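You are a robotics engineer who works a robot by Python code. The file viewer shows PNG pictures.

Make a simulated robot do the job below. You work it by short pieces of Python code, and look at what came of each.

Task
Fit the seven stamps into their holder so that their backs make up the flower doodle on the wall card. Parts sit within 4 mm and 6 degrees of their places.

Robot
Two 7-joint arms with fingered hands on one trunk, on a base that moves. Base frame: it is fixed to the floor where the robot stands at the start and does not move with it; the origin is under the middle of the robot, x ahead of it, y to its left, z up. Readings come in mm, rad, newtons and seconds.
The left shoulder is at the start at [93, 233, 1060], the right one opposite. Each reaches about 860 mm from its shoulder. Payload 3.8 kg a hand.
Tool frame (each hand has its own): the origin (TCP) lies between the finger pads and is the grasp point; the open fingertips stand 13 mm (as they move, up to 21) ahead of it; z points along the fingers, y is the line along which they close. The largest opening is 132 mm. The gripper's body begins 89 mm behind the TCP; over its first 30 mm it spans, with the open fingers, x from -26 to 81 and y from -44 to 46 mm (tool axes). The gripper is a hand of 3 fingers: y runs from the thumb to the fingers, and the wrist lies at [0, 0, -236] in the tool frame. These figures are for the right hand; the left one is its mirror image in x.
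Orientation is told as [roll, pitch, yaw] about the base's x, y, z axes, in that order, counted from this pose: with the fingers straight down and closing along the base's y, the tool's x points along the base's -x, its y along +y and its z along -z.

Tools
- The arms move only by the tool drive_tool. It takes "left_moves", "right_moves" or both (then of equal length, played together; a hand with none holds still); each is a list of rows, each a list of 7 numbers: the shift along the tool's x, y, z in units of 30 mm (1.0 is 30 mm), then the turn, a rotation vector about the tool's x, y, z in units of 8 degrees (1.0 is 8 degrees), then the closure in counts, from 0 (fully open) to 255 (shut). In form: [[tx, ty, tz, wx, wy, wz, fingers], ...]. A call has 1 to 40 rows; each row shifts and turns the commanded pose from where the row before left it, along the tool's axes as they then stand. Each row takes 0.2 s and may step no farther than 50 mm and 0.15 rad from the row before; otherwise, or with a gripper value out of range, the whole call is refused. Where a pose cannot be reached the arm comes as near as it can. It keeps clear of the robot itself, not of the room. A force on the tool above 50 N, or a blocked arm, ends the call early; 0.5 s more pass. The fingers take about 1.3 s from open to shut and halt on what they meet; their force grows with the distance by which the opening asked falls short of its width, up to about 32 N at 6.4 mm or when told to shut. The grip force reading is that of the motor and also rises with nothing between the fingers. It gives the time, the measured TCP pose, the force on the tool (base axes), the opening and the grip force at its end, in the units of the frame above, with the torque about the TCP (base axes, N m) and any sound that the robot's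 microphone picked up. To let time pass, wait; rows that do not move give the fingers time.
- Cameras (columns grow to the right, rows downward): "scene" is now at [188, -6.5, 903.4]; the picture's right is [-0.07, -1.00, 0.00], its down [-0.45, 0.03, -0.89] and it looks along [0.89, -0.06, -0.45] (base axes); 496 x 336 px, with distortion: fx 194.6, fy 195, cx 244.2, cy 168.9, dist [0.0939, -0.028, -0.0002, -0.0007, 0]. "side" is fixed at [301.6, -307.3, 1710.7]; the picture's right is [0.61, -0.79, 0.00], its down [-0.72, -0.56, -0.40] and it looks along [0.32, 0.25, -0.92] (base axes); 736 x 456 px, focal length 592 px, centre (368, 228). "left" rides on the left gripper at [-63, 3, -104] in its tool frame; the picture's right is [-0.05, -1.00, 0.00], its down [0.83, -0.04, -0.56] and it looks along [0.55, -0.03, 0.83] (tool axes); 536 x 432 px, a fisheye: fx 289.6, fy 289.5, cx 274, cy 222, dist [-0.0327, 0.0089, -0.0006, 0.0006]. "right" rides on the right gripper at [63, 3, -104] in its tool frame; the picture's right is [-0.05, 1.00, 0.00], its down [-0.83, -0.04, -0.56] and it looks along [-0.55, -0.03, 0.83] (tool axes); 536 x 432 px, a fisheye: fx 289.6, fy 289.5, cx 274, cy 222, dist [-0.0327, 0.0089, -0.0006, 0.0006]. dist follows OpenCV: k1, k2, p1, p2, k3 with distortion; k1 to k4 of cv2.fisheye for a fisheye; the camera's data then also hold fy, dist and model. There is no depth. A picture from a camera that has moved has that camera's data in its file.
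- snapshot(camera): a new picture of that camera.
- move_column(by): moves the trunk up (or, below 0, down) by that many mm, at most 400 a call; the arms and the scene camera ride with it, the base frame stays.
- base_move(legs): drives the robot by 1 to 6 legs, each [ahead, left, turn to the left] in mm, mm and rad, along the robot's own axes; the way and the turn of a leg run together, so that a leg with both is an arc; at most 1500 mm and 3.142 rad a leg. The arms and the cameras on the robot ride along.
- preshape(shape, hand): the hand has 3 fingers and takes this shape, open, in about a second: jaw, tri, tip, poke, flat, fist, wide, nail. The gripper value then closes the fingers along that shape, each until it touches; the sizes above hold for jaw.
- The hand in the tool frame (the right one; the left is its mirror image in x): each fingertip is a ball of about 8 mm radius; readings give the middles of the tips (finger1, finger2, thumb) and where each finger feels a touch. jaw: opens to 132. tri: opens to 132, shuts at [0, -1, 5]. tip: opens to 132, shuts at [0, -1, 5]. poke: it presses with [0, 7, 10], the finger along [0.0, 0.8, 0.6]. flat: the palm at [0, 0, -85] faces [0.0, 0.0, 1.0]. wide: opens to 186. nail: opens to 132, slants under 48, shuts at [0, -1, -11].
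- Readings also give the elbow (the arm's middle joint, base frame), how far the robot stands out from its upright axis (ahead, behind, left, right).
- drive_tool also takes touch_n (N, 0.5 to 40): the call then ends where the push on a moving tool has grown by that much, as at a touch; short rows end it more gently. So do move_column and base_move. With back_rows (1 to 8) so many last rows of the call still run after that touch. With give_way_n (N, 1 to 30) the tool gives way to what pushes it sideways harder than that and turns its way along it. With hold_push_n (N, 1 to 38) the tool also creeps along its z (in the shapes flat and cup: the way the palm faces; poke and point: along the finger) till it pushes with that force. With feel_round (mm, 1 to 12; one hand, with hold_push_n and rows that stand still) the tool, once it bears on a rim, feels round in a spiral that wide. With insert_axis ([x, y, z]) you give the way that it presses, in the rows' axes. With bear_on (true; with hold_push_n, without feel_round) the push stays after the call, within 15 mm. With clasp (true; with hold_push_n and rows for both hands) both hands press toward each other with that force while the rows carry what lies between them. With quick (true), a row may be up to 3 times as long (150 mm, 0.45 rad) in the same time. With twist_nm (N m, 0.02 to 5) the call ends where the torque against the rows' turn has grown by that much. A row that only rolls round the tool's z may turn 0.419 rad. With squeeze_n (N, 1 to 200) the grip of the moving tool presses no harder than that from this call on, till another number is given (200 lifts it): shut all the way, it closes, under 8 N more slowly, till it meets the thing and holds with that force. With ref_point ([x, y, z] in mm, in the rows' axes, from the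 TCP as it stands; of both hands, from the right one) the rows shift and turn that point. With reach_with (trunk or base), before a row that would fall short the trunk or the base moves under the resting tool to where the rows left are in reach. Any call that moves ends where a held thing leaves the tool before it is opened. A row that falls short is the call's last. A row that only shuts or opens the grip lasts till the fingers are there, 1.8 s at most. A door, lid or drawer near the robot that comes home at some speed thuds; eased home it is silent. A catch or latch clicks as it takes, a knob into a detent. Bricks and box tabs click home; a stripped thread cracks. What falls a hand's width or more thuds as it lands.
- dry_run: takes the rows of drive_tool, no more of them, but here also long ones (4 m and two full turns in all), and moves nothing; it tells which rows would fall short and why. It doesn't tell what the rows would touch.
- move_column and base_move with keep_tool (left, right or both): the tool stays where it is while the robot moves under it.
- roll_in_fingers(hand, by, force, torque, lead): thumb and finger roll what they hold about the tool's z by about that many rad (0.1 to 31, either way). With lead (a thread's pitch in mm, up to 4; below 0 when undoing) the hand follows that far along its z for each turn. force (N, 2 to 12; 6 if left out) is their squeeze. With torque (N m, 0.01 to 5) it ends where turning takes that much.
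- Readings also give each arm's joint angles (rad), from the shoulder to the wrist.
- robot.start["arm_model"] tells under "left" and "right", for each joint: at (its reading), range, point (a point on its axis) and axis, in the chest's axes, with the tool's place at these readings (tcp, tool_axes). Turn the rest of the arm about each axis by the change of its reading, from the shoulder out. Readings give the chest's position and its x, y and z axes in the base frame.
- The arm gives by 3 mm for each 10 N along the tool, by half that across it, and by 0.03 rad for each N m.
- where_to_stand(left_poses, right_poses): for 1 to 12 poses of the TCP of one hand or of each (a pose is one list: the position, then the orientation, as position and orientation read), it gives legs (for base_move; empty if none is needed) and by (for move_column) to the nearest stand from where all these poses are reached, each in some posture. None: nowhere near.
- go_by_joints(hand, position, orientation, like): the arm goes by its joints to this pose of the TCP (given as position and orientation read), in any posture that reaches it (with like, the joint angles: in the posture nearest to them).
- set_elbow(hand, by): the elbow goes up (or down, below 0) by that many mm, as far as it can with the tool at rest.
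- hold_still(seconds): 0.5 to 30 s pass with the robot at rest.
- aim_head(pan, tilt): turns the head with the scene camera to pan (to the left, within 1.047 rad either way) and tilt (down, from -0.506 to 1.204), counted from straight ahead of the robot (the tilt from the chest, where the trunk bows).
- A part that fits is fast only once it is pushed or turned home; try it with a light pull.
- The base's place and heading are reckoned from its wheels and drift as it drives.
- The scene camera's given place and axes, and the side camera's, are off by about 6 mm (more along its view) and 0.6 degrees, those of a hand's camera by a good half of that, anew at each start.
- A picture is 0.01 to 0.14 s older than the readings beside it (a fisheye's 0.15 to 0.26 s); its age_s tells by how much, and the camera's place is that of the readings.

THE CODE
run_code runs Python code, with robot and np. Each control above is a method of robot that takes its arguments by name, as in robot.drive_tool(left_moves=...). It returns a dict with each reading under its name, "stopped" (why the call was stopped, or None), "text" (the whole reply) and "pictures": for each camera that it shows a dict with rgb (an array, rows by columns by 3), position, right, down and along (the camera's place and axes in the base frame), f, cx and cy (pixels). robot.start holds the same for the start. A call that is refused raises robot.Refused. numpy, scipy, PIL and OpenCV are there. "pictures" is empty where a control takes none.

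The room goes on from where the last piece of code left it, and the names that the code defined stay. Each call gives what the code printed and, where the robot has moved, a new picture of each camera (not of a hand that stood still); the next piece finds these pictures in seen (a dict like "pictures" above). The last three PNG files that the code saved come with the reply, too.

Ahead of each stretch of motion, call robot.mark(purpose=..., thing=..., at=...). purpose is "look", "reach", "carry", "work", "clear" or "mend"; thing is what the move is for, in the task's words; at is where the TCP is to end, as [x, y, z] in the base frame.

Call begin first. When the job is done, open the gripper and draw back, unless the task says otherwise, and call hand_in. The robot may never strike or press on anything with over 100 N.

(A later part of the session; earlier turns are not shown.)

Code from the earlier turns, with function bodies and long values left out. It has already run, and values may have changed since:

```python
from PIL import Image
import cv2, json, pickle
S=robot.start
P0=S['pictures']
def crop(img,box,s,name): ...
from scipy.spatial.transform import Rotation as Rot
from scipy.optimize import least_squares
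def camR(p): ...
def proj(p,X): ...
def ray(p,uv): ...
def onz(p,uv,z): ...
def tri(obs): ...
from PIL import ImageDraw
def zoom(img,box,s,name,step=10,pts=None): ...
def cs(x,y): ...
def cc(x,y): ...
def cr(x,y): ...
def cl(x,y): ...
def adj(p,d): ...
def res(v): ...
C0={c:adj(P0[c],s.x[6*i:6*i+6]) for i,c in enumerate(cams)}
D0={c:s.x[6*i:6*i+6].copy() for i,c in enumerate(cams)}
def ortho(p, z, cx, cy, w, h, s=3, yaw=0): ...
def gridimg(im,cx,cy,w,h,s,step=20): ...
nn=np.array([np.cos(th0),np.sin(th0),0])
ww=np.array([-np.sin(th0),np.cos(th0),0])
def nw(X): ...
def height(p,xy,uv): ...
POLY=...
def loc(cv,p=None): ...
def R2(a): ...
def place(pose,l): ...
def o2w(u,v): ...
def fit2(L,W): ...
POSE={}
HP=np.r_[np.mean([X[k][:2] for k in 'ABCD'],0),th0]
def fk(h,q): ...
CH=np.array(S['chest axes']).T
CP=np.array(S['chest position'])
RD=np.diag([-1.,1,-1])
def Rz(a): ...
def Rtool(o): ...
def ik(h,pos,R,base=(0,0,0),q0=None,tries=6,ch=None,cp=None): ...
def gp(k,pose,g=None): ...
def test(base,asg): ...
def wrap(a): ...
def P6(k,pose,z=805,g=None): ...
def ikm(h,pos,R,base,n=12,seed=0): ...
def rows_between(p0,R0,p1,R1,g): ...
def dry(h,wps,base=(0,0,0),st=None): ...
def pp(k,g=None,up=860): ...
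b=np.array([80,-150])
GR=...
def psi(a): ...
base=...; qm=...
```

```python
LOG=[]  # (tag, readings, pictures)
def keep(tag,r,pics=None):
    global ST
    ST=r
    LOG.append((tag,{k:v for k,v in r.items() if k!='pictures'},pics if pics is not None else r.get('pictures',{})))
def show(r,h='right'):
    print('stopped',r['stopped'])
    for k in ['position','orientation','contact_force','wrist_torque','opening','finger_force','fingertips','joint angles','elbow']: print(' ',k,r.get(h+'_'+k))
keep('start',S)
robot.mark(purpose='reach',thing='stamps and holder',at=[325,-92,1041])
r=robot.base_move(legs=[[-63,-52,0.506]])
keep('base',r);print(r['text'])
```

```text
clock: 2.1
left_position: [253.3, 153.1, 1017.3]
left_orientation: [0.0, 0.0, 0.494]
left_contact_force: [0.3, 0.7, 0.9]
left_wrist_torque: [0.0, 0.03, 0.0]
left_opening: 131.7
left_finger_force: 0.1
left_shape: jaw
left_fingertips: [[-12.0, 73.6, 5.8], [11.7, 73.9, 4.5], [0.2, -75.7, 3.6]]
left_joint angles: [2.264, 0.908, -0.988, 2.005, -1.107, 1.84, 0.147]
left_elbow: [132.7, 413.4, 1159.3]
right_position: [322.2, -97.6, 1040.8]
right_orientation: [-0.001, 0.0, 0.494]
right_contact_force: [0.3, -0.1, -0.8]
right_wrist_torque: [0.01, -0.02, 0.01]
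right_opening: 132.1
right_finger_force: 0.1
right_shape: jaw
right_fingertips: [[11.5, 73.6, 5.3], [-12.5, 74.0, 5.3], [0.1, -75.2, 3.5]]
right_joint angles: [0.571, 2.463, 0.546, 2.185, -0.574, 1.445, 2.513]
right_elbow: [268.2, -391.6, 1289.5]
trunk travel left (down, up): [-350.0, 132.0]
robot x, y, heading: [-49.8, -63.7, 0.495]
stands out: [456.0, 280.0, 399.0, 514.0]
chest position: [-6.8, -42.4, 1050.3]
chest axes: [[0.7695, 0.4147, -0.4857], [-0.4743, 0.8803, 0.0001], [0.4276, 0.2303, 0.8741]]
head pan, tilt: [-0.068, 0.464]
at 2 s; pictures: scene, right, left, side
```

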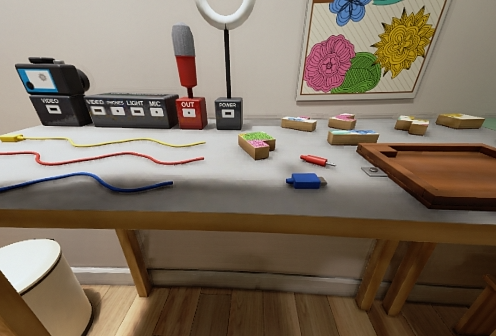

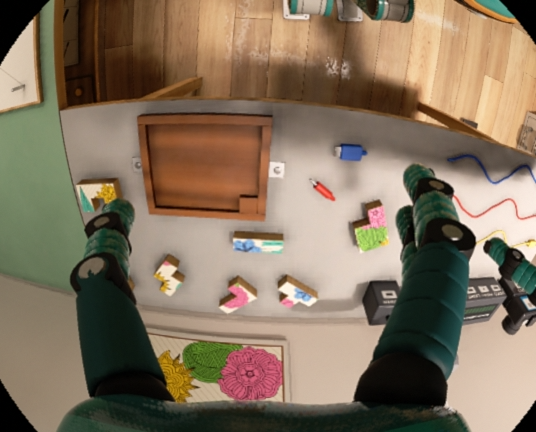

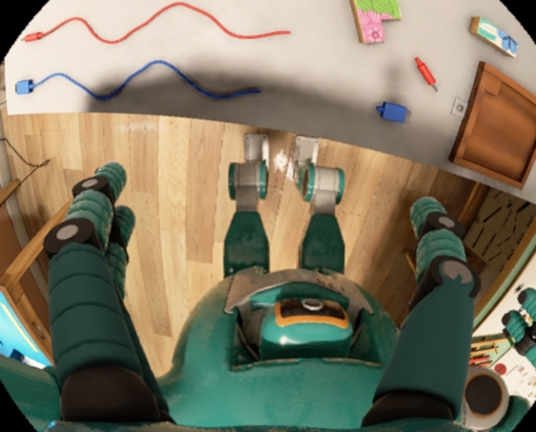

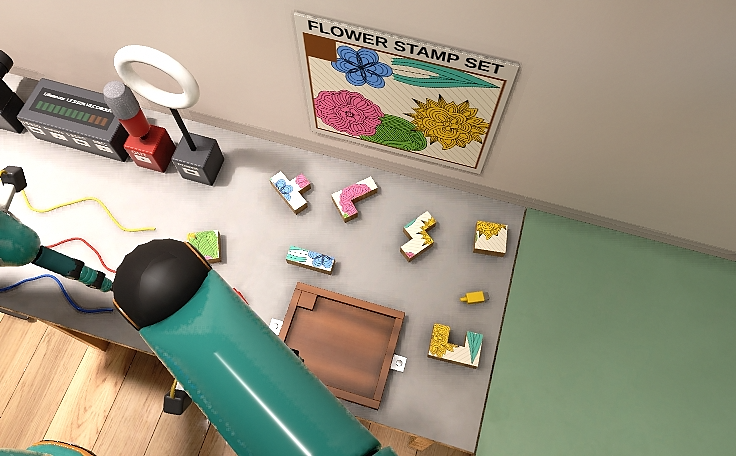

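```python
def chest(st): return np.array(st['chest axes']).T,np.array(st['chest position'])
def ikw(pos,R,q0,st=None):
    ch,cp=chest(st or ST);return ik('right',pos,R,(0,0,0),q0,ch=ch,cp=cp)
def fkw(q,st=None):
    ch,cp=chest(st or ST);p,R,pts=fk('right',q);return ch@p+cp,ch@R,[ch@x+cp for x in pts]
tgt=np.array([490,-95,945.]);ps=np.radians(55)
q1,e=ikw(tgt,Rz(ps)@RD,np.array([1.85,1.5,-1.0,1.9,-1.3,1.7,1.9]));print(q1.round(2),e)
q0=np.array(ST['right_joint angles'])
for t in np.linspace(0,1,9):
    p,R,pts=fkw(q0+(q1-q0)*t);print(round(t,2),p.round(),R[:,2].round(2),pts[3].round(),pts[5].round())
```

```text
[ 1.89  1.53 -1.    1.98 -1.29  1.76  2.05] 0.0013381540998311343
0.0 [ 322.  -98. 1043.] [-0.  0. -1.] [ 267. -392. 1292.] [ 323.  -98. 1279.]
0.12 [ 361. -123. 1051.] [ 0.03  0.08 -1.  ] [ 270. -428. 1265.] [ 354. -142. 1287.]
0.25 [ 393. -145. 1049.] [ 0.03  0.14 -0.99] [ 281. -454. 1233.] [ 385. -178. 1283.]
0.38 [ 419. -159. 1037.] [ 0.02  0.18 -0.98] [ 298. -469. 1200.] [ 414. -202. 1270.]
0.5 [ 441. -163. 1019.] [-0.    0.2  -0.98] [ 321. -472. 1169.] [ 441. -211. 1250.]
0.62 [ 459. -155.  997.] [-0.03  0.2  -0.98] [ 348. -463. 1143.] [ 465. -202. 1228.]
0.75 [ 472. -140.  975.] [-0.05  0.16 -0.99] [ 375. -444. 1125.] [ 482. -177. 1208.]
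0.88 [ 482. -118.  957.] [-0.04  0.09 -0.99] [ 402. -415. 1116.] [ 491. -140. 1192.]
1.0 [490. -95. 945.] [-0.  0. -1.] [ 424. -380. 1118.] [ 490.  -95. 1181.]
at 2 s; pictures: none, as the robot has not moved
```

```python
robot.mark(purpose='reach',thing='L-shaped stamp (pink flower)',at=[666,-7,808])
r=robot.go_by_joints(hand='right',position=[490,-95,945],orientation=[0,0,float(ps)],like=[float(x) for x in q1])
show(r);print(r['chest position'],r['robot x, y, heading'])
def snap():
    return robot.snapshot(camera='right')['pictures']['right']
keep('go',r,{'right':snap()})
```

```text
stopped None
  position [489.8, -95.2, 945.2]
  orientation [-0.002, -0.001, 0.958]
  contact_force [1.0, -0.2, 0.9]
  wrist_torque [0.01, 0.01, 0.02]
  opening 132.1
  finger_force 0.1
  fingertips [[11.5, 73.6, 5.3], [-12.5, 74.0, 5.3], [0.1, -75.2, 3.5]]
  joint angles [1.855, 1.522, -0.946, 1.976, -1.295, 1.784, 2.059]
  elbow [428.6, -377.3, 1110.1]
[-7.0, -42.7, 1048.0] [-49.9, -63.8, 0.495]
at 5 s; pictures: scene, right, side
```

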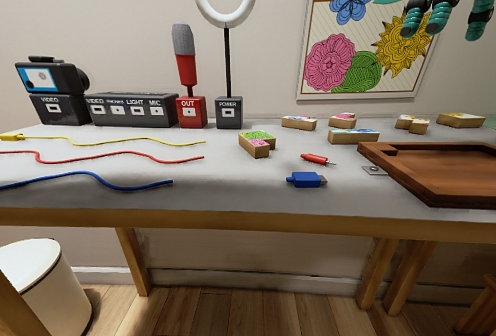

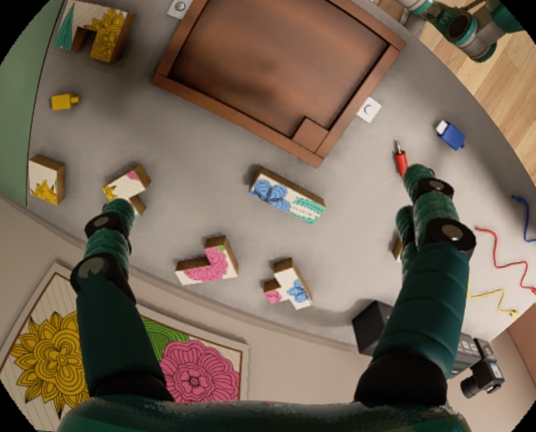

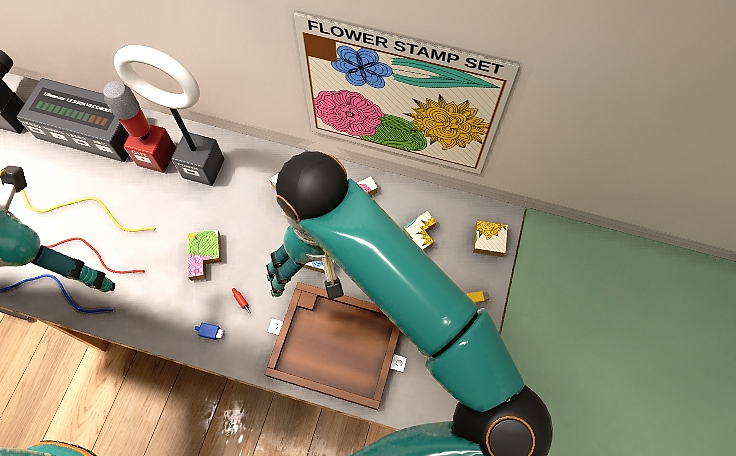

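```python
from scipy.ndimage import map_coordinates, gaussian_filter
G=dict(p=26.0,g=1.0,c=0.6,rim=12.0,zt=776.6,h=20.0,zr=790.4,zf=780.6)
def shrink(l,d):
    # l: polygon (n x 2), inset by d
    l=np.array(l,float);n=len(l);A=.5*np.sum(l[:,0]*np.roll(l[:,1],-1)-np.roll(l[:,0],-1)*l[:,1]);sg=np.sign(A)
    e=np.roll(l,-1,0)-l;e/=np.linalg.norm(e,axis=1)[:,None];ni=sg*np.c_[-e[:,1],e[:,0]]
    return l+d*(ni+np.roll(ni,1,0))
def ppoly(k,G=G): return shrink(loc(POLY[k],G['p']),G['g']/2)
HIN=[(1,0),(6,0),(6,5),(0,5),(0,1),(1,1)]
def hin(G=G):
    l=shrink(loc(HIN,G['p']),-G['c']);return l
def hout(G=G): return shrink(loc([(0,0),(6,0),(6,5),(0,5)],G['p']),-G['c']-G['rim'])
def w3(pose,l,z): return np.c_[place(pose,l),np.full(len(l),z)]
def dense(V,n=12,closed=True):
    V=np.array(V);W=np.roll(V,-1,0)
    if not closed: V,W=V[:-1],W[:-1]
    return [a+(b-a)*np.linspace(0,1,n)[:,None] for a,b in zip(V,W)]
def overlay(p,polys,name,box=None,s=4,cols=None):
    img=p['rgb']
    if box is None:
        uv=proj(p,np.vstack(polys));box=(int(max(0,uv[:,0].min()-15)),int(max(0,uv[:,1].min()-15)),int(min(img.shape[1],uv[:,0].max()+15)),int(min(img.shape[0],uv[:,1].max()+15)))
        s=min(8,1400/(box[2]-box[0]),1200/(box[3]-box[1]))
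    im=Image.fromarray(img).crop(box);im=im.resize((int(im.width*s),int(im.height*s)),Image.BICUBIC);d=ImageDraw.Draw(im)
    sx=im.width/(box[2]-box[0]);sy=im.height/(box[3]-box[1])
    for i,V in enumerate(polys):
        for seg in dense(V):
            uv=(proj(p,seg)-box[:2]+.5)*[sx,sy];d.line([tuple(x) for x in uv],fill=(cols[i] if cols else (0,255,255)),width=1)
    im.save(name);return box,s
DC=D0['right'].copy()
pa=LOG[-1][2]['right']
overlay(adj(pa,DC),[w3(POSE[k],ppoly(k),796.4) for k in POSE]+[w3(HP,hin(),790.4),w3(HP,hout(),790.4)],'a.png',(10,0,430,330),3.5)
pb=LOG[-2][2]['right']
overlay(adj(pb,DC),[w3(POSE[k],ppoly(k),796.4) for k in POSE]+[w3(HP,hin(),790.4),w3(HP,hout(),790.4)],'b.png',(60,90,410,330),4)
```

```text
Traceback (most recent call last):
  File "code15", line 33, in <module>
    pb=LOG[-2][2]['right']
       ~~~~~~~~~~^^^^^^^^^
KeyError: 'right'
at 5 s; pictures: a.png
```

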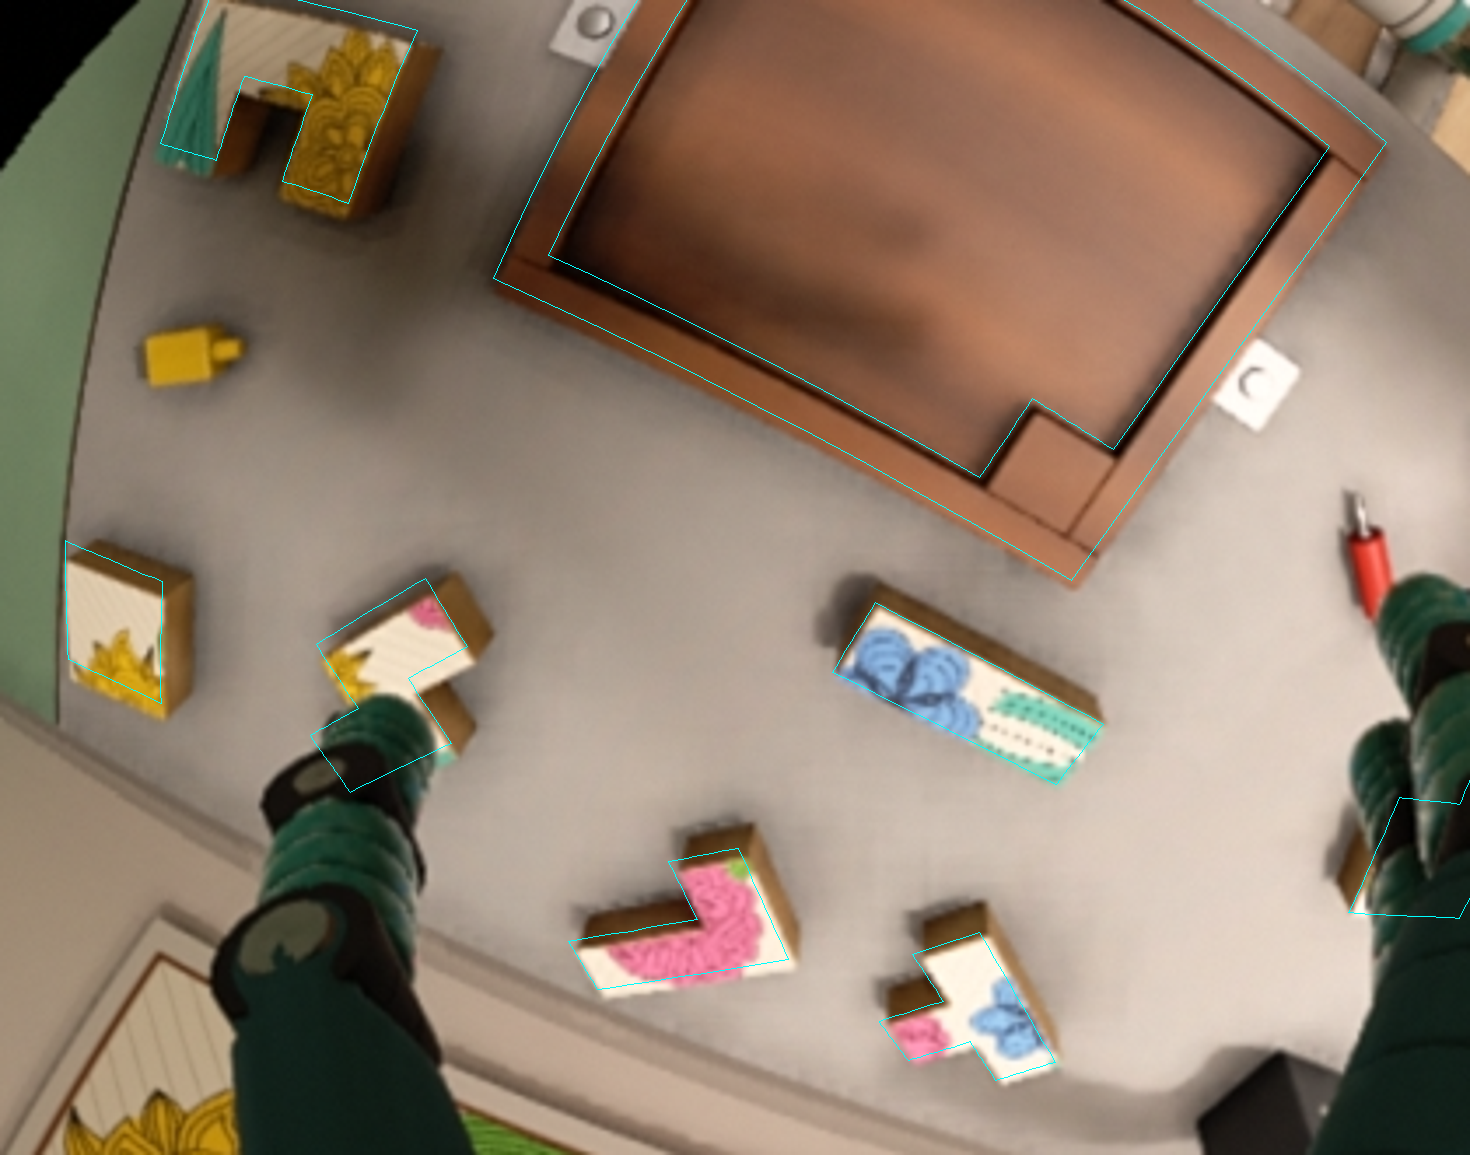

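```python
from scipy.spatial.transform import Slerp
GRIP=0
def cur(): return np.array(ST['right_position'],float),Rtool(ST['right_orientation'])
def curpsi():
    return ST['right_orientation'][2]%(2*np.pi)
def mkrows(poses,grips):
    p,R=cur();rows=[]
    for (p1,R1),g in zip(poses,grips):
        rows.append(rows_between(p,R,p1,R1,float(g)));p,R=np.array(p1),R1
    return rows
def path(wps,step=35,rstep=0.135,g1=None,gspan=(0,1),rspan=(0,1),smooth=2,nmin=1,tilt=None):
    """wps: list of xyz ; last entry of args psi. returns poses on a corner-rounded path"""
    pts,ps1=wps
    p0,R0=cur();ps0=curpsi()
    P=np.vstack([p0]+[np.array(x,float) for x in pts])
    for _ in range(smooth):
        if len(P)<3:break
        Q=[P[0]]
        for i in range(len(P)-1):
            a,b=P[i],P[i+1];L=np.linalg.norm(b-a);f=min(.25,20/max(L,1e-6))
            if i>0:Q.append(a+f*(b-a))
            if i<len(P)-2:Q.append(b-f*(b-a))
        Q.append(P[-1]);P=np.array(Q)
    sl=np.r_[0,np.cumsum(np.linalg.norm(np.diff(P,axis=0),axis=1))];L=sl[-1]
    ss=np.linspace(0,1,400);fr=np.clip((ss-rspan[0])/(rspan[1]-rspan[0]),0,1)
    cost=np.r_[0,np.cumsum(np.maximum(np.diff(ss)*L/step,np.abs(np.diff(fr)*(ps1-ps0))/rstep))]+ss*1e-6
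    n=max(nmin,int(np.ceil(cost[-1]-1e-3)))
    si=np.interp(np.linspace(0,cost[-1],n+1)[1:],cost,ss)
    T0=(R0@(Rz(ps0)@RD).T);tv0=Rot.from_matrix(T0).as_rotvec();tv1=np.zeros(3) if tilt is None else np.array(tilt)
    poses=[];gs=[];g1=GRIP if g1 is None else g1
    for i,s_ in enumerate(si):
        p=np.array([np.interp(s_*L,sl,P[:,j]) for j in range(3)]) if L>0 else P[-1]
        f=np.clip((s_-rspan[0])/(rspan[1]-rspan[0]),0,1)
        poses.append((p,Rot.from_rotvec(tv0+(tv1-tv0)*s_).as_matrix()@Rz(ps0+(ps1-ps0)*f)@RD))
        gs.append(GRIP+(g1-GRIP)*np.clip(((i+1)/n-gspan[0])/(gspan[1]-gspan[0]),0,1))
    return mkrows(poses,gs)
def run(rows,tag,check=True,pic=True,**kw):
    global GRIP
    if check:
        t=robot.dry_run(right_moves=rows)['text']
        if 'every row is in reach' not in t: print('DRY:',t);return None
    r=robot.drive_tool(right_moves=rows,**kw);GRIP=rows[-1][6]
    show(r)
    for l in r['text'].split('\n'):
        if any(w in l.lower() for w in ['sound','touch','short','heard']): print('  >',l)
    keep(tag,r,{'right':snap()} if pic else {});return r
xy,ps=gp('L',POSE['L']);ps=psi(ps)
rows=path(([np.r_[xy+[-3,-3],862]],ps),g1=65)
print(len(rows));r=run(rows,'L_hover')
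print(r['text'])
```

```text
6
stopped None
  position [663.2, -12.3, 860.7]
  orientation [0.007, 0.001, 1.152]
  contact_force [0.5, 0.2, -0.2]
  wrist_torque [0.04, 0.02, 0.0]
  opening 101.8
  finger_force 10.7
  fingertips [[11.4, 56.9, 4.7], [-11.9, 57.4, 5.1], [0.0, -60.5, 3.8]]
  joint angles [1.885, 1.037, -1.107, 1.07, -1.607, 1.695, 1.372]
  elbow [470.4, -236.2, 1061.3]
clock: 6.8
left_position: [253.2, 153.2, 1017.3]
left_orientation: [0.0, 0.0, 0.494]
left_contact_force: [-0.1, 1.0, 1.0]
left_wrist_torque: [0.0, -0.01, 0.0]
left_opening: 131.7
left_finger_force: 0.1
left_shape: jaw
left_fingertips: [[-12.0, 73.6, 5.8], [11.7, 73.9, 4.5], [0.2, -75.7, 3.6]]
left_joint angles: [2.267, 0.906, -0.986, 2.004, -1.105, 1.843, 0.147]
left_elbow: [132.7, 411.9, 1161.9]
right_position: [663.2, -12.3, 860.7]
right_orientation: [0.007, 0.001, 1.152]
right_contact_force: [0.5, 0.2, -0.2]
right_wrist_torque: [0.04, 0.02, 0.0]
right_opening: 101.8
right_finger_force: 10.7
right_shape: jaw
right_fingertips: [[11.4, 56.9, 4.7], [-11.9, 57.4, 5.1], [0.0, -60.5, 3.8]]
right_joint angles: [1.885, 1.037, -1.107, 1.07, -1.607, 1.695, 1.372]
right_elbow: [470.4, -236.2, 1061.3]
right joints allow a turn about the tool's z of: [1.571, -4.363]
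trunk travel left (down, up): [-350.0, 132.0]
robot x, y, heading: [-49.9, -63.8, 0.495]
stands out: [708.0, 280.0, 399.0, 463.0]
chest position: [-6.8, -42.3, 1048.2]
chest axes: [[0.7687, 0.4145, -0.4871], [-0.4746, 0.8802, 0.0], [0.4287, 0.2312, 0.8734]]
head pan, tilt: [-0.068, 0.464]
at 7 s; pictures: scene, right, side
```

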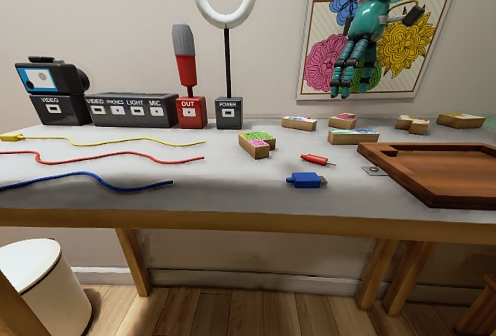

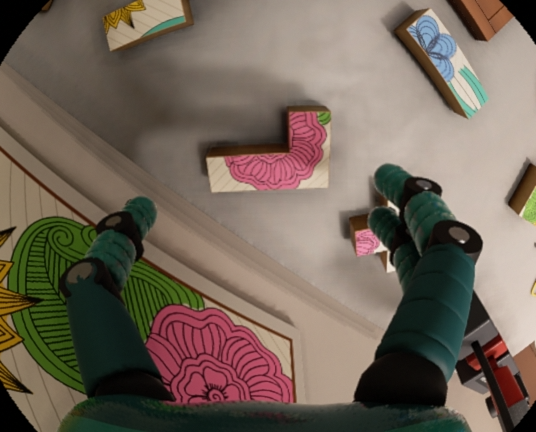

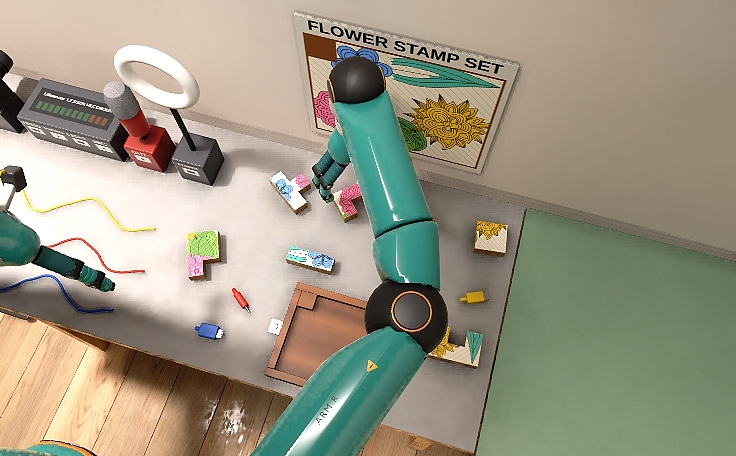

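```python
def robomask(img):
    f=cv2.GaussianBlur(img,(0,0),1.0).astype(int);R_,G_,B_=f[...,0],f[...,1],f[...,2]
    m=((G_>R_+4)&(B_>R_-4)&(G_<125))|(f.max(2)<42)
    m=cv2.morphologyEx(m.astype(np.uint8),cv2.MORPH_OPEN,np.ones((5,5),np.uint8))
    m=cv2.morphologyEx(m,cv2.MORPH_CLOSE,np.ones((5,5),np.uint8))
    n,lab=cv2.connectedComponents(m);ids=set(np.unique(lab[-25:,:]))-{0}
    m=np.isin(lab,list(ids)).astype(np.uint8)
    cs_,_=cv2.findContours(m,cv2.RETR_CCOMP,cv2.CHAIN_APPROX_SIMPLE)
    for c in cs_:
        if cv2.contourArea(c)<1200: cv2.drawContours(m,[c],-1,1,-1)
    yy,xx=np.mgrid[:img.shape[0],:img.shape[1]];m[np.hypot(xx-274,yy-222)>305]=1
    return cv2.dilate(m,np.ones((7,7),np.uint8))>0
_mc={}
def getmask(p):
    k=id(p['rgb'])
    if k not in _mc: _mc[k]=(p['rgb'],robomask(p['rgb']) if p.get('model')=='fisheye' else np.zeros(p['rgb'].shape[:2],bool))
    return _mc[k][1]
def edge_obs(p,E,search=3,chunk=7,end=2.0,minstr=6,occ=None):
    """E: (n,2,3) edges. returns rows: edge idx, frac, u, v, nu, nv, strength"""
    img=p['rgb'].astype(float);mask=getmask(p);H,W=mask.shape;out=[]
    ts=np.arange(-search-1,search+1.01,.25)
    for i,(a,b) in enumerate(E):
        L=np.linalg.norm(b-a)
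        if L<2*end+2: continue
        n=max(1,int(round((L-2*end)/chunk)));bd=np.linspace(end/L,1-end/L,n+1)
        for j in range(n):
            fr=np.linspace(bd[j],bd[j+1],9);X3=a+(b-a)*fr[:,None]
            if ((X3[4]-p['position'])@p['along'])<10: continue
            uv=proj(p,X3)
            if uv.min()<5 or uv[:,0].max()>W-6 or uv[:,1].max()>H-6: continue
            if mask[np.round(uv[:,1]).astype(int),np.round(uv[:,0]).astype(int)].any(): continue
            if occ is not None and occ(X3[[0,4,8]]).any(): continue
            t=uv[-1]-uv[0];lt=np.linalg.norm(t)
            if lt<1.5: continue
            t/=lt;nr=np.array([-t[1],t[0]]);Q=uv[:,None,:]+ts[None,:,None]*nr
            C=np.stack([map_coordinates(img[...,c],[Q[...,1],Q[...,0]],order=1,mode='nearest') for c in range(3)],-1)
            C=C.mean(0);g=np.linalg.norm(C[4:]-C[:-4],axis=1);tt=ts[2:-2]
            g=gaussian_filter(g,1.2);wg=g*np.exp(-.5*(tt/(search*.9))**2);k=wg.argmax()
            while 0<k<len(g)-1 and max(g[k-1],g[k+1])>g[k]: k+=1 if g[k+1]>g[k-1] else -1
            if k in(0,len(g)-1) or g[k]<minstr: continue
            d=.5*(g[k-1]-g[k+1])/(g[k-1]-2*g[k]+g[k+1]-1e-9);off=tt[k]+.25*d
            out.append([i,fr[4],*(uv[4]+off*nr),*nr,g[k]])
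    return np.array(out).reshape(-1,7)
def edges(V): V=np.array(V);return np.stack([V,np.roll(V,-1,0)],1)
def eres(p,E,o):
    i=o[:,0].astype(int);X3=E[i,0]+(E[i,1]-E[i,0])*o[:,1:2]
    return ((proj(p,X3)-o[:,2:4])*o[:,4:6]).sum(1)
from matplotlib.path import Path as MP
```

```text
Traceback (most recent call last):
  File "code17", line 49, in <module>
    from matplotlib.path import Path as MP
ModuleNotFoundError: No module named 'matplotlib'
at 7 s; pictures: none, as the robot has not moved
```

```python
def inpoly(pts,V):
    x,y=pts[:,0:1],pts[:,1:2];a=V;b=np.roll(V,-1,0)
    c=((a[:,1]>y)!=(b[:,1]>y))&(x<(b[:,0]-a[:,0])*(y-a[:,1])/(b[:,1]-a[:,1]+1e-12)+a[:,0]);return c.sum(1)%2==1
def occl(prisms,cp):
    def f(X3):
        out=np.zeros(len(X3),bool)
        for V,z0,z1 in prisms:
            for z in np.linspace(z0,z1,6)[1:]:
                t=(z-X3[:,2])/(cp[2]-X3[:,2]);ok=(z-X3[:,2])>1.0
                Q=X3[:,:2]+(cp[:2]-X3[:,:2])*t[:,None];out|=ok&inpoly(Q,V)
        return out
    return f
PAR={'dc':DC.copy(),'ds':D0['side'].copy(),'p':np.array([26.]),'g':np.array([1.]),'c':np.array([.6]),'rim':np.array([12.]),'zt':np.array([776.6]),'h':np.array([20.]),'hr':np.array([14.]),'hf':np.array([4.]),'H':HP+[2.5,-2,0]}
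for k in POSE: PAR[k+'0']=POSE[k]+[2,-1.5,0]
PRI={'dc':(np.zeros(6),np.r_[[3.3]*3,[.006]*3]),'ds':(D0['side'].copy(),np.r_[[8]*3,[.015]*3]),'zt':(776.6,4),'h':(20,2),'hr':(14,2),'hf':(4,1),'p':(26,1),'g':(1,1),'c':(.6,1),'rim':(12,2)}
def GG(P): return dict(p=P['p'][0],g=P['g'][0],c=P['c'][0],rim=P['rim'][0])
def obj_edges(P,key):
    G_=GG(P);zt=P['zt'][0]
    if key=='H':
        z=zt+P['hr'][0];return np.vstack([edges(w3(P['H'],hin(G_),z)),edges(w3(P['H'],hout(G_),z))])
    k=key[0];zb=zt+(P['hf'][0] if key[1]!='0' else 0);l=ppoly(k,G_)
    return np.vstack([edges(w3(P[key],l,zb+P['h'][0])),edges(w3(P[key],l,zb))])
def prisms(P,keys):
    out=[]
    for key in keys:
        if key=='H':continue
        E=obj_edges(P,key);n=len(E)//2;out.append((E[:n,0,:2],E[n,0,2],E[0,0,2]))
    return out
VIEWS={}
def vcam(P,vid):
    v=VIEWS[vid];q=adj(v['p'],P['dc'] if v['cam']=='right' else P['ds'])
    return adj(q,P['v_'+vid]) if 'v_'+vid in P else q
def addview(vid,p,keys,cam='right',sig=(.25,.0008)):
    VIEWS[vid]=dict(p=p,cam=cam,keys=list(keys),obs={})
    if cam=='right': PAR['v_'+vid]=np.zeros(6);PRI['v_'+vid]=(np.zeros(6),np.r_[[sig[0]]*3,[sig[1]]*3])
def observe(vid,search,bottoms=True,keys=None):
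    v=VIEWS[vid];c=vcam(PAR,vid);oc=occl(prisms(PAR,v['keys']),c['position'])
    for key in keys or v['keys']:
        E=obj_edges(PAR,key);o=edge_obs(c,E,search,occ=oc)
        if key!='H' and len(o):
            n=len(E)//2;i=o[:,0].astype(int);top=i<n
            # bottom edges only where the side face shows by more than 6 px
            X3=E[i,0]+(E[i,1]-E[i,0])*o[:,1:2];X4=X3.copy();X4[:,2]=np.where(top,E[n,0,2],E[0,0,2])
            wd=np.abs(((proj(c,X3)-proj(c,X4))*o[:,4:6]).sum(1))
            o=o[top|((wd>6)&bottoms&(key[1]=='0')&(v['cam']=='right'))]
        v['obs'][key]=o
def solve(free,vids,verbose=True):
    sz=[len(PAR[k]) for k in free];ix=np.r_[0,np.cumsum(sz)]
    def unp(x):
        P=dict(PAR);P.update({k:x[ix[i]:ix[i+1]] for i,k in enumerate(free)});return P
    def f(x):
        P=unp(x);r=[];EC={}
        for vid in vids:
            c=vcam(P,vid)
            for key,o in VIEWS[vid]['obs'].items():
                if not len(o): continue
                if key not in EC: EC[key]=obj_edges(P,key)
                e=eres(c,EC[key],o)/.35;r.append(np.sign(e)*np.sqrt(2*np.log1p(e*e/2)))
        for k in free:
            if k in PRI: r.append((P[k]-PRI[k][0])/PRI[k][1])
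            else: r.append((P[k]-PAR[k])/np.array([30,30,.5])[:len(P[k])])
        return np.concatenate(r)
    x0=np.concatenate([PAR[k] for k in free]);s=least_squares(f,x0,x_scale='jac',max_nfev=25)
    PAR.update({k:v.copy() for k,v in unp(s.x).items()})
    sd=np.sqrt(np.diag(np.linalg.pinv(s.jac.T@s.jac)))
    if verbose:
        for i,k in enumerate(free): print(k,PAR[k].round(4 if len(PAR[k])>1 else 2),'+-',sd[ix[i]:ix[i+1]].round(3))
        for vid in vids:
            c=vcam(PAR,vid);print(vid,{key:(len(o),float(np.median(np.abs(eres(c,obj_edges(PAR,key),o))).round(2))) for key,o in VIEWS[vid]['obs'].items() if len(o)})
def showview(vid,name,box=None,s=4,keys=None):
    v=VIEWS[vid];c=vcam(PAR,vid);polys=[]
    for key in keys or v['keys']:
        E=obj_edges(PAR,key)
        polys+=[E[:6,0],E[6:,0]] if key=='H' else [E[:len(E)//2,0]]
    box,s=overlay(c,polys,name,box,s);im=Image.open(name);d=ImageDraw.Draw(im)
    sx=im.width/(box[2]-box[0]);sy=im.height/(box[3]-box[1])
    for key in keys or v['keys']:
        for row in v['obs'].get(key,[]):
            x,y=(row[2:4]-box[:2]+.5)*[sx,sy];d.ellipse([x-1.5,y-1.5,x+1.5,y+1.5],fill=(255,0,0))
    im.save(name)
ALL0=[k+'0' for k in 'LTIPOUS']
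addview('go',LOG[-2][2]['right'],['H']+ALL0);addview('Lh',LOG[-1][2]['right'],['H']+ALL0)
addview('side0',seen['side'],['P0','I0','O0','S0'],cam='side')
addview('side1',P0['side'],['H','T0','L0','I0','O0','S0','U0'],cam='side')
showview('Lh','a.png',(90,0,536,290),3.2)
showview('go','b.png',(10,0,430,330),3.3)
```

```text
at 7 s; pictures: a.png, b.png
```

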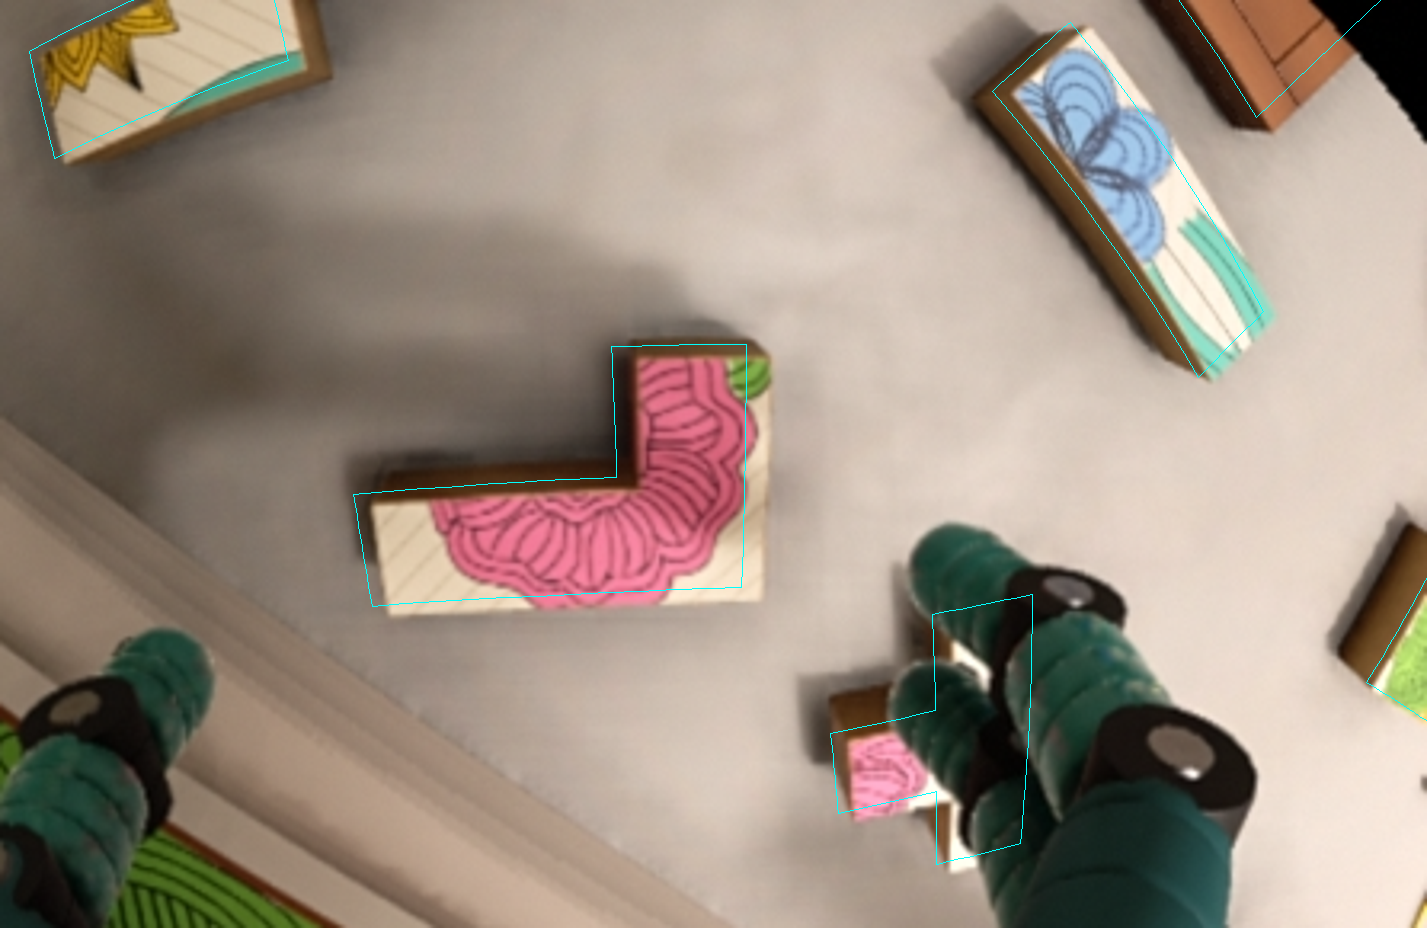

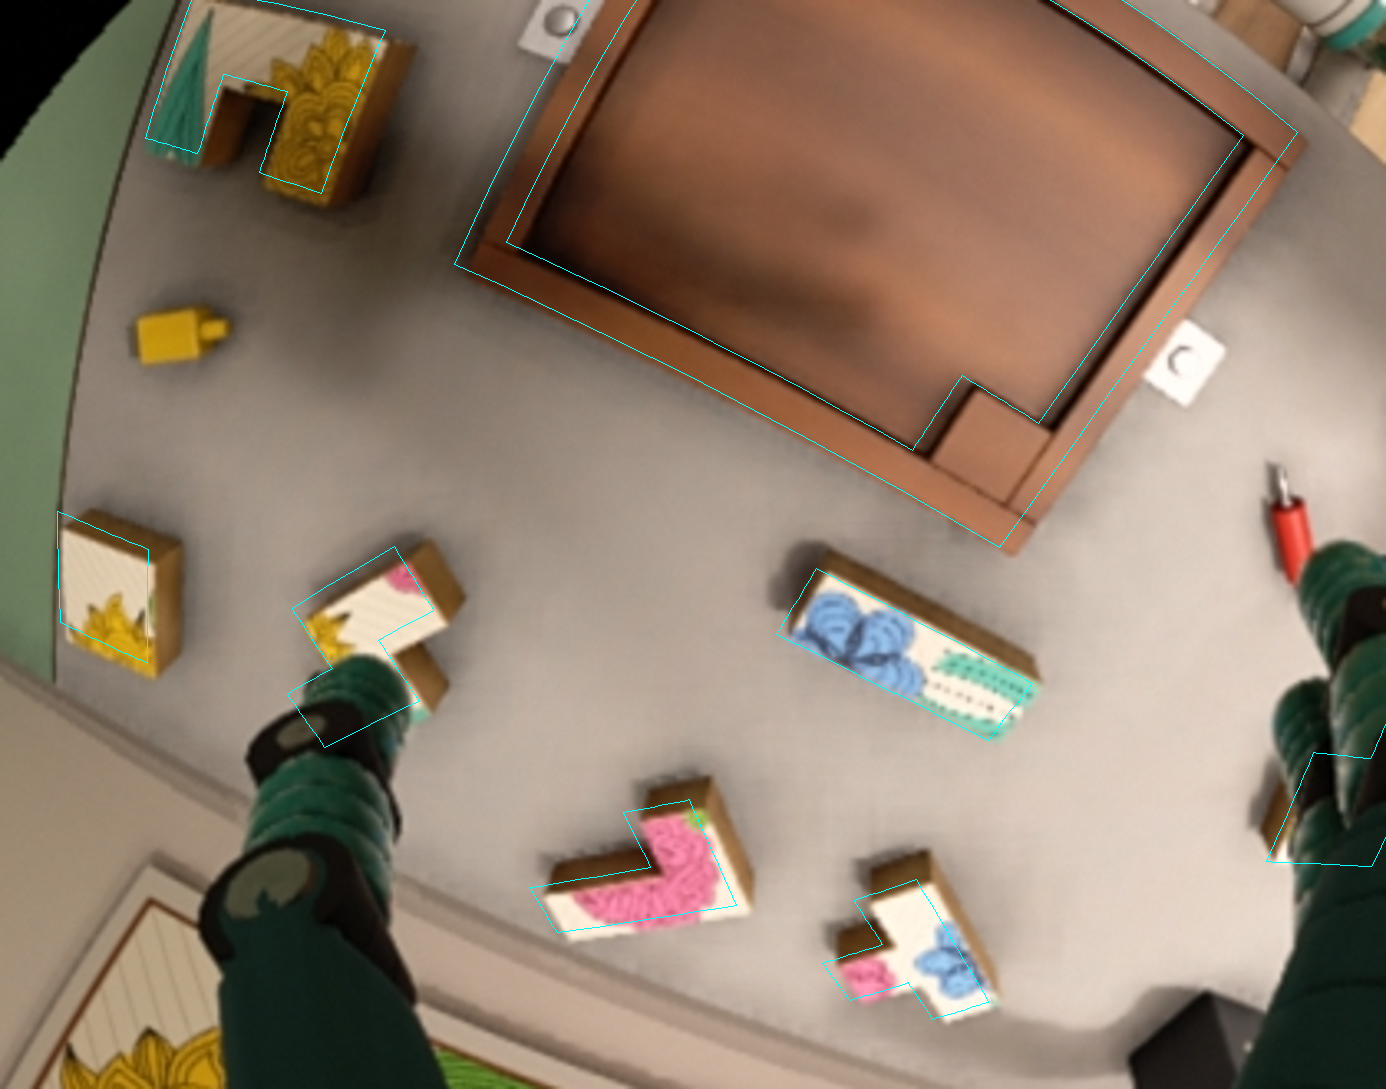

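```python
def ga(x,y): return (x/3.3+10-.5,y/3.3-.5)
def la(x,y): return (x/3.2+90-.5,y/3.2-.5)
def corner(k,cv): return ppoly(k)[POLY[k].index(cv)]
cg=vcam(PAR,'go');cL=vcam(PAR,'Lh')
src=[];dst=[]
for k,cv,c,uv in [('L',(0,5),cL,la(762,599)),('L',(0,2),cL,la(389,616)),('L',(2,4),cL,la(637,356)),('L',(0,5),cg,ga(749,914)),('U',(6,3),cg,ga(385,42)),('O',(4,5),cg,ga(151,564)),('T',(0,1),cg,ga(932,883)),('I',(1,0),cg,ga(827,570)),('S',(2,2),cg,ga(446,623))]:
    src.append(place(POSE[k],corner(k,cv))[0]);dst.append(onz(c,uv,796.6)[0,:2]);print(k,(dst[-1]-src[-1]).round(1))
T_,e=fit2(src,dst);print(T_,e)
def comp(a,b): return np.r_[place(a,b[:2])[0],a[2]+b[2]]
for k in POSE: PAR[k+'0']=comp(T_,POSE[k])
PAR['H']=comp(T_,HP)
for vid in ['side0','side1']:
    q=dict(VIEWS[vid]['p']);B=Rz(T_[2]);q0=adj(P0['side'],D0['side'])
    q['position']=B@q0['position']+[T_[0],T_[1],0]
    for a in ['right','down','along']: q[a]=B@q0[a]
    VIEWS[vid]['p']=q
PAR['ds']=np.zeros(6);PRI['ds']=(np.zeros(6),np.r_[[5]*3,[.01]*3])
V4=['go','Lh','side0','side1']
for it,sr in enumerate([4,2.5]):
    for vid in V4: observe(vid,sr if 'side' not in vid else 1.6,bottoms=it>0)
    solve(ALL0+['H','v_go','v_Lh','ds','dc','zt'],V4,verbose=False)
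for vid in V4: observe(vid,2 if 'side' not in vid else 1.3)
solve(ALL0+['H','v_go','v_Lh','ds','dc','zt','h','hr','p','g','c','rim'],V4)
showview('Lh','a.png',(90,0,536,290),3.2)
showview('go','b.png',(10,0,430,330),3.3)
showview('side1','c.png',(260,160,520,420),5)
```

```text
L [-0.8  2.8]
L [0.1 2.2]
L [-1.4  2.1]
L [1.5 4.7]
U [4.3 1.1]
O [6.2 2.4]
T [-1.4  3.4]
I [-0.1  0.7]
S [2.1 4.3]
[ 0.09740411 -7.65561342  0.01659675] 2.381546858601837
L0 [ 6.661116e+02 -7.323130e+01 -4.337000e-01] +- [2.486 2.418 0.003]
T0 [635.0185 119.7464   2.8987] +- [2.169 2.162 0.005]
I0 [571.6404   8.6847  -2.7688] +- [2.252 2.218 0.004]
P0 [409.2522 159.629    2.3711] +- [1.938 1.985 0.007]
O0 [ 7.516595e+02 -1.724206e+02  4.935000e-01] +- [2.786 2.667 0.006]
U0 [ 593.2434 -246.9753   -1.158 ] +- [2.724 2.619 0.004]
S0 [ 655.0806 -146.8015    1.2793] +- [2.599 2.515 0.004]
H [ 4.462835e+02 -1.420103e+02  3.688000e-01] +- [2.421 2.351 0.003]
v_go [-0.0541  0.0276 -0.1454 -0.0006 -0.0008  0.0027] +- [0.244 0.227 0.234 0.001 0.001 0.001]
v_Lh [ 0.0442 -0.0256  0.136   0.0005  0.001  -0.0025] +- [0.244 0.229 0.234 0.001 0.001 0.001]
ds [-8.0510e-01 -2.7281e+00  7.0232e+00 -2.4000e-03  4.0000e-03  1.6300e-02] +- [2.866e+00 2.836e+00 2.960e+00 2.000e-03 2.000e-03 3.000e-03]
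dc [-1.7465  0.336  -1.6256 -0.0033  0.0104  0.0098] +- [2.388e+00 2.385e+00 2.263e+00 1.000e-03 2.000e-03 2.000e-03]
zt [777.68] +- [2.393]
h [19.71] +- [0.131]
hr [13.82] +- [0.224]
p [25.91] +- [0.076]
g [0.92] +- [0.074]
c [0.89] +- [0.113]
rim [11.71] +- [0.065]
go {'H': (121, 0.14), 'L0': (41, 0.16), 'T0': (36, 0.24), 'I0': (34, 0.11), 'P0': (6, 0.28), 'O0': (42, 0.17), 'U0': (41, 0.19), 'S0': (20, 0.18)}
Lh {'H': (6, 0.08), 'L0': (43, 0.12), 'T0': (11, 0.26), 'I0': (37, 0.09), 'P0': (14, 0.22), 'S0': (14, 0.24)}
side0 {'P0': (32, 0.24), 'I0': (24, 0.09), 'O0': (28, 0.1), 'S0': (9, 0.44)}
side1 {'H': (143, 0.26), 'T0': (31, 0.11), 'L0': (33, 0.1), 'I0': (24, 0.14), 'O0': (27, 0.09), 'S0': (32, 0.08), 'U0': (39, 0.07)}
at 7 s; pictures: a.png, b.png, c.png
```

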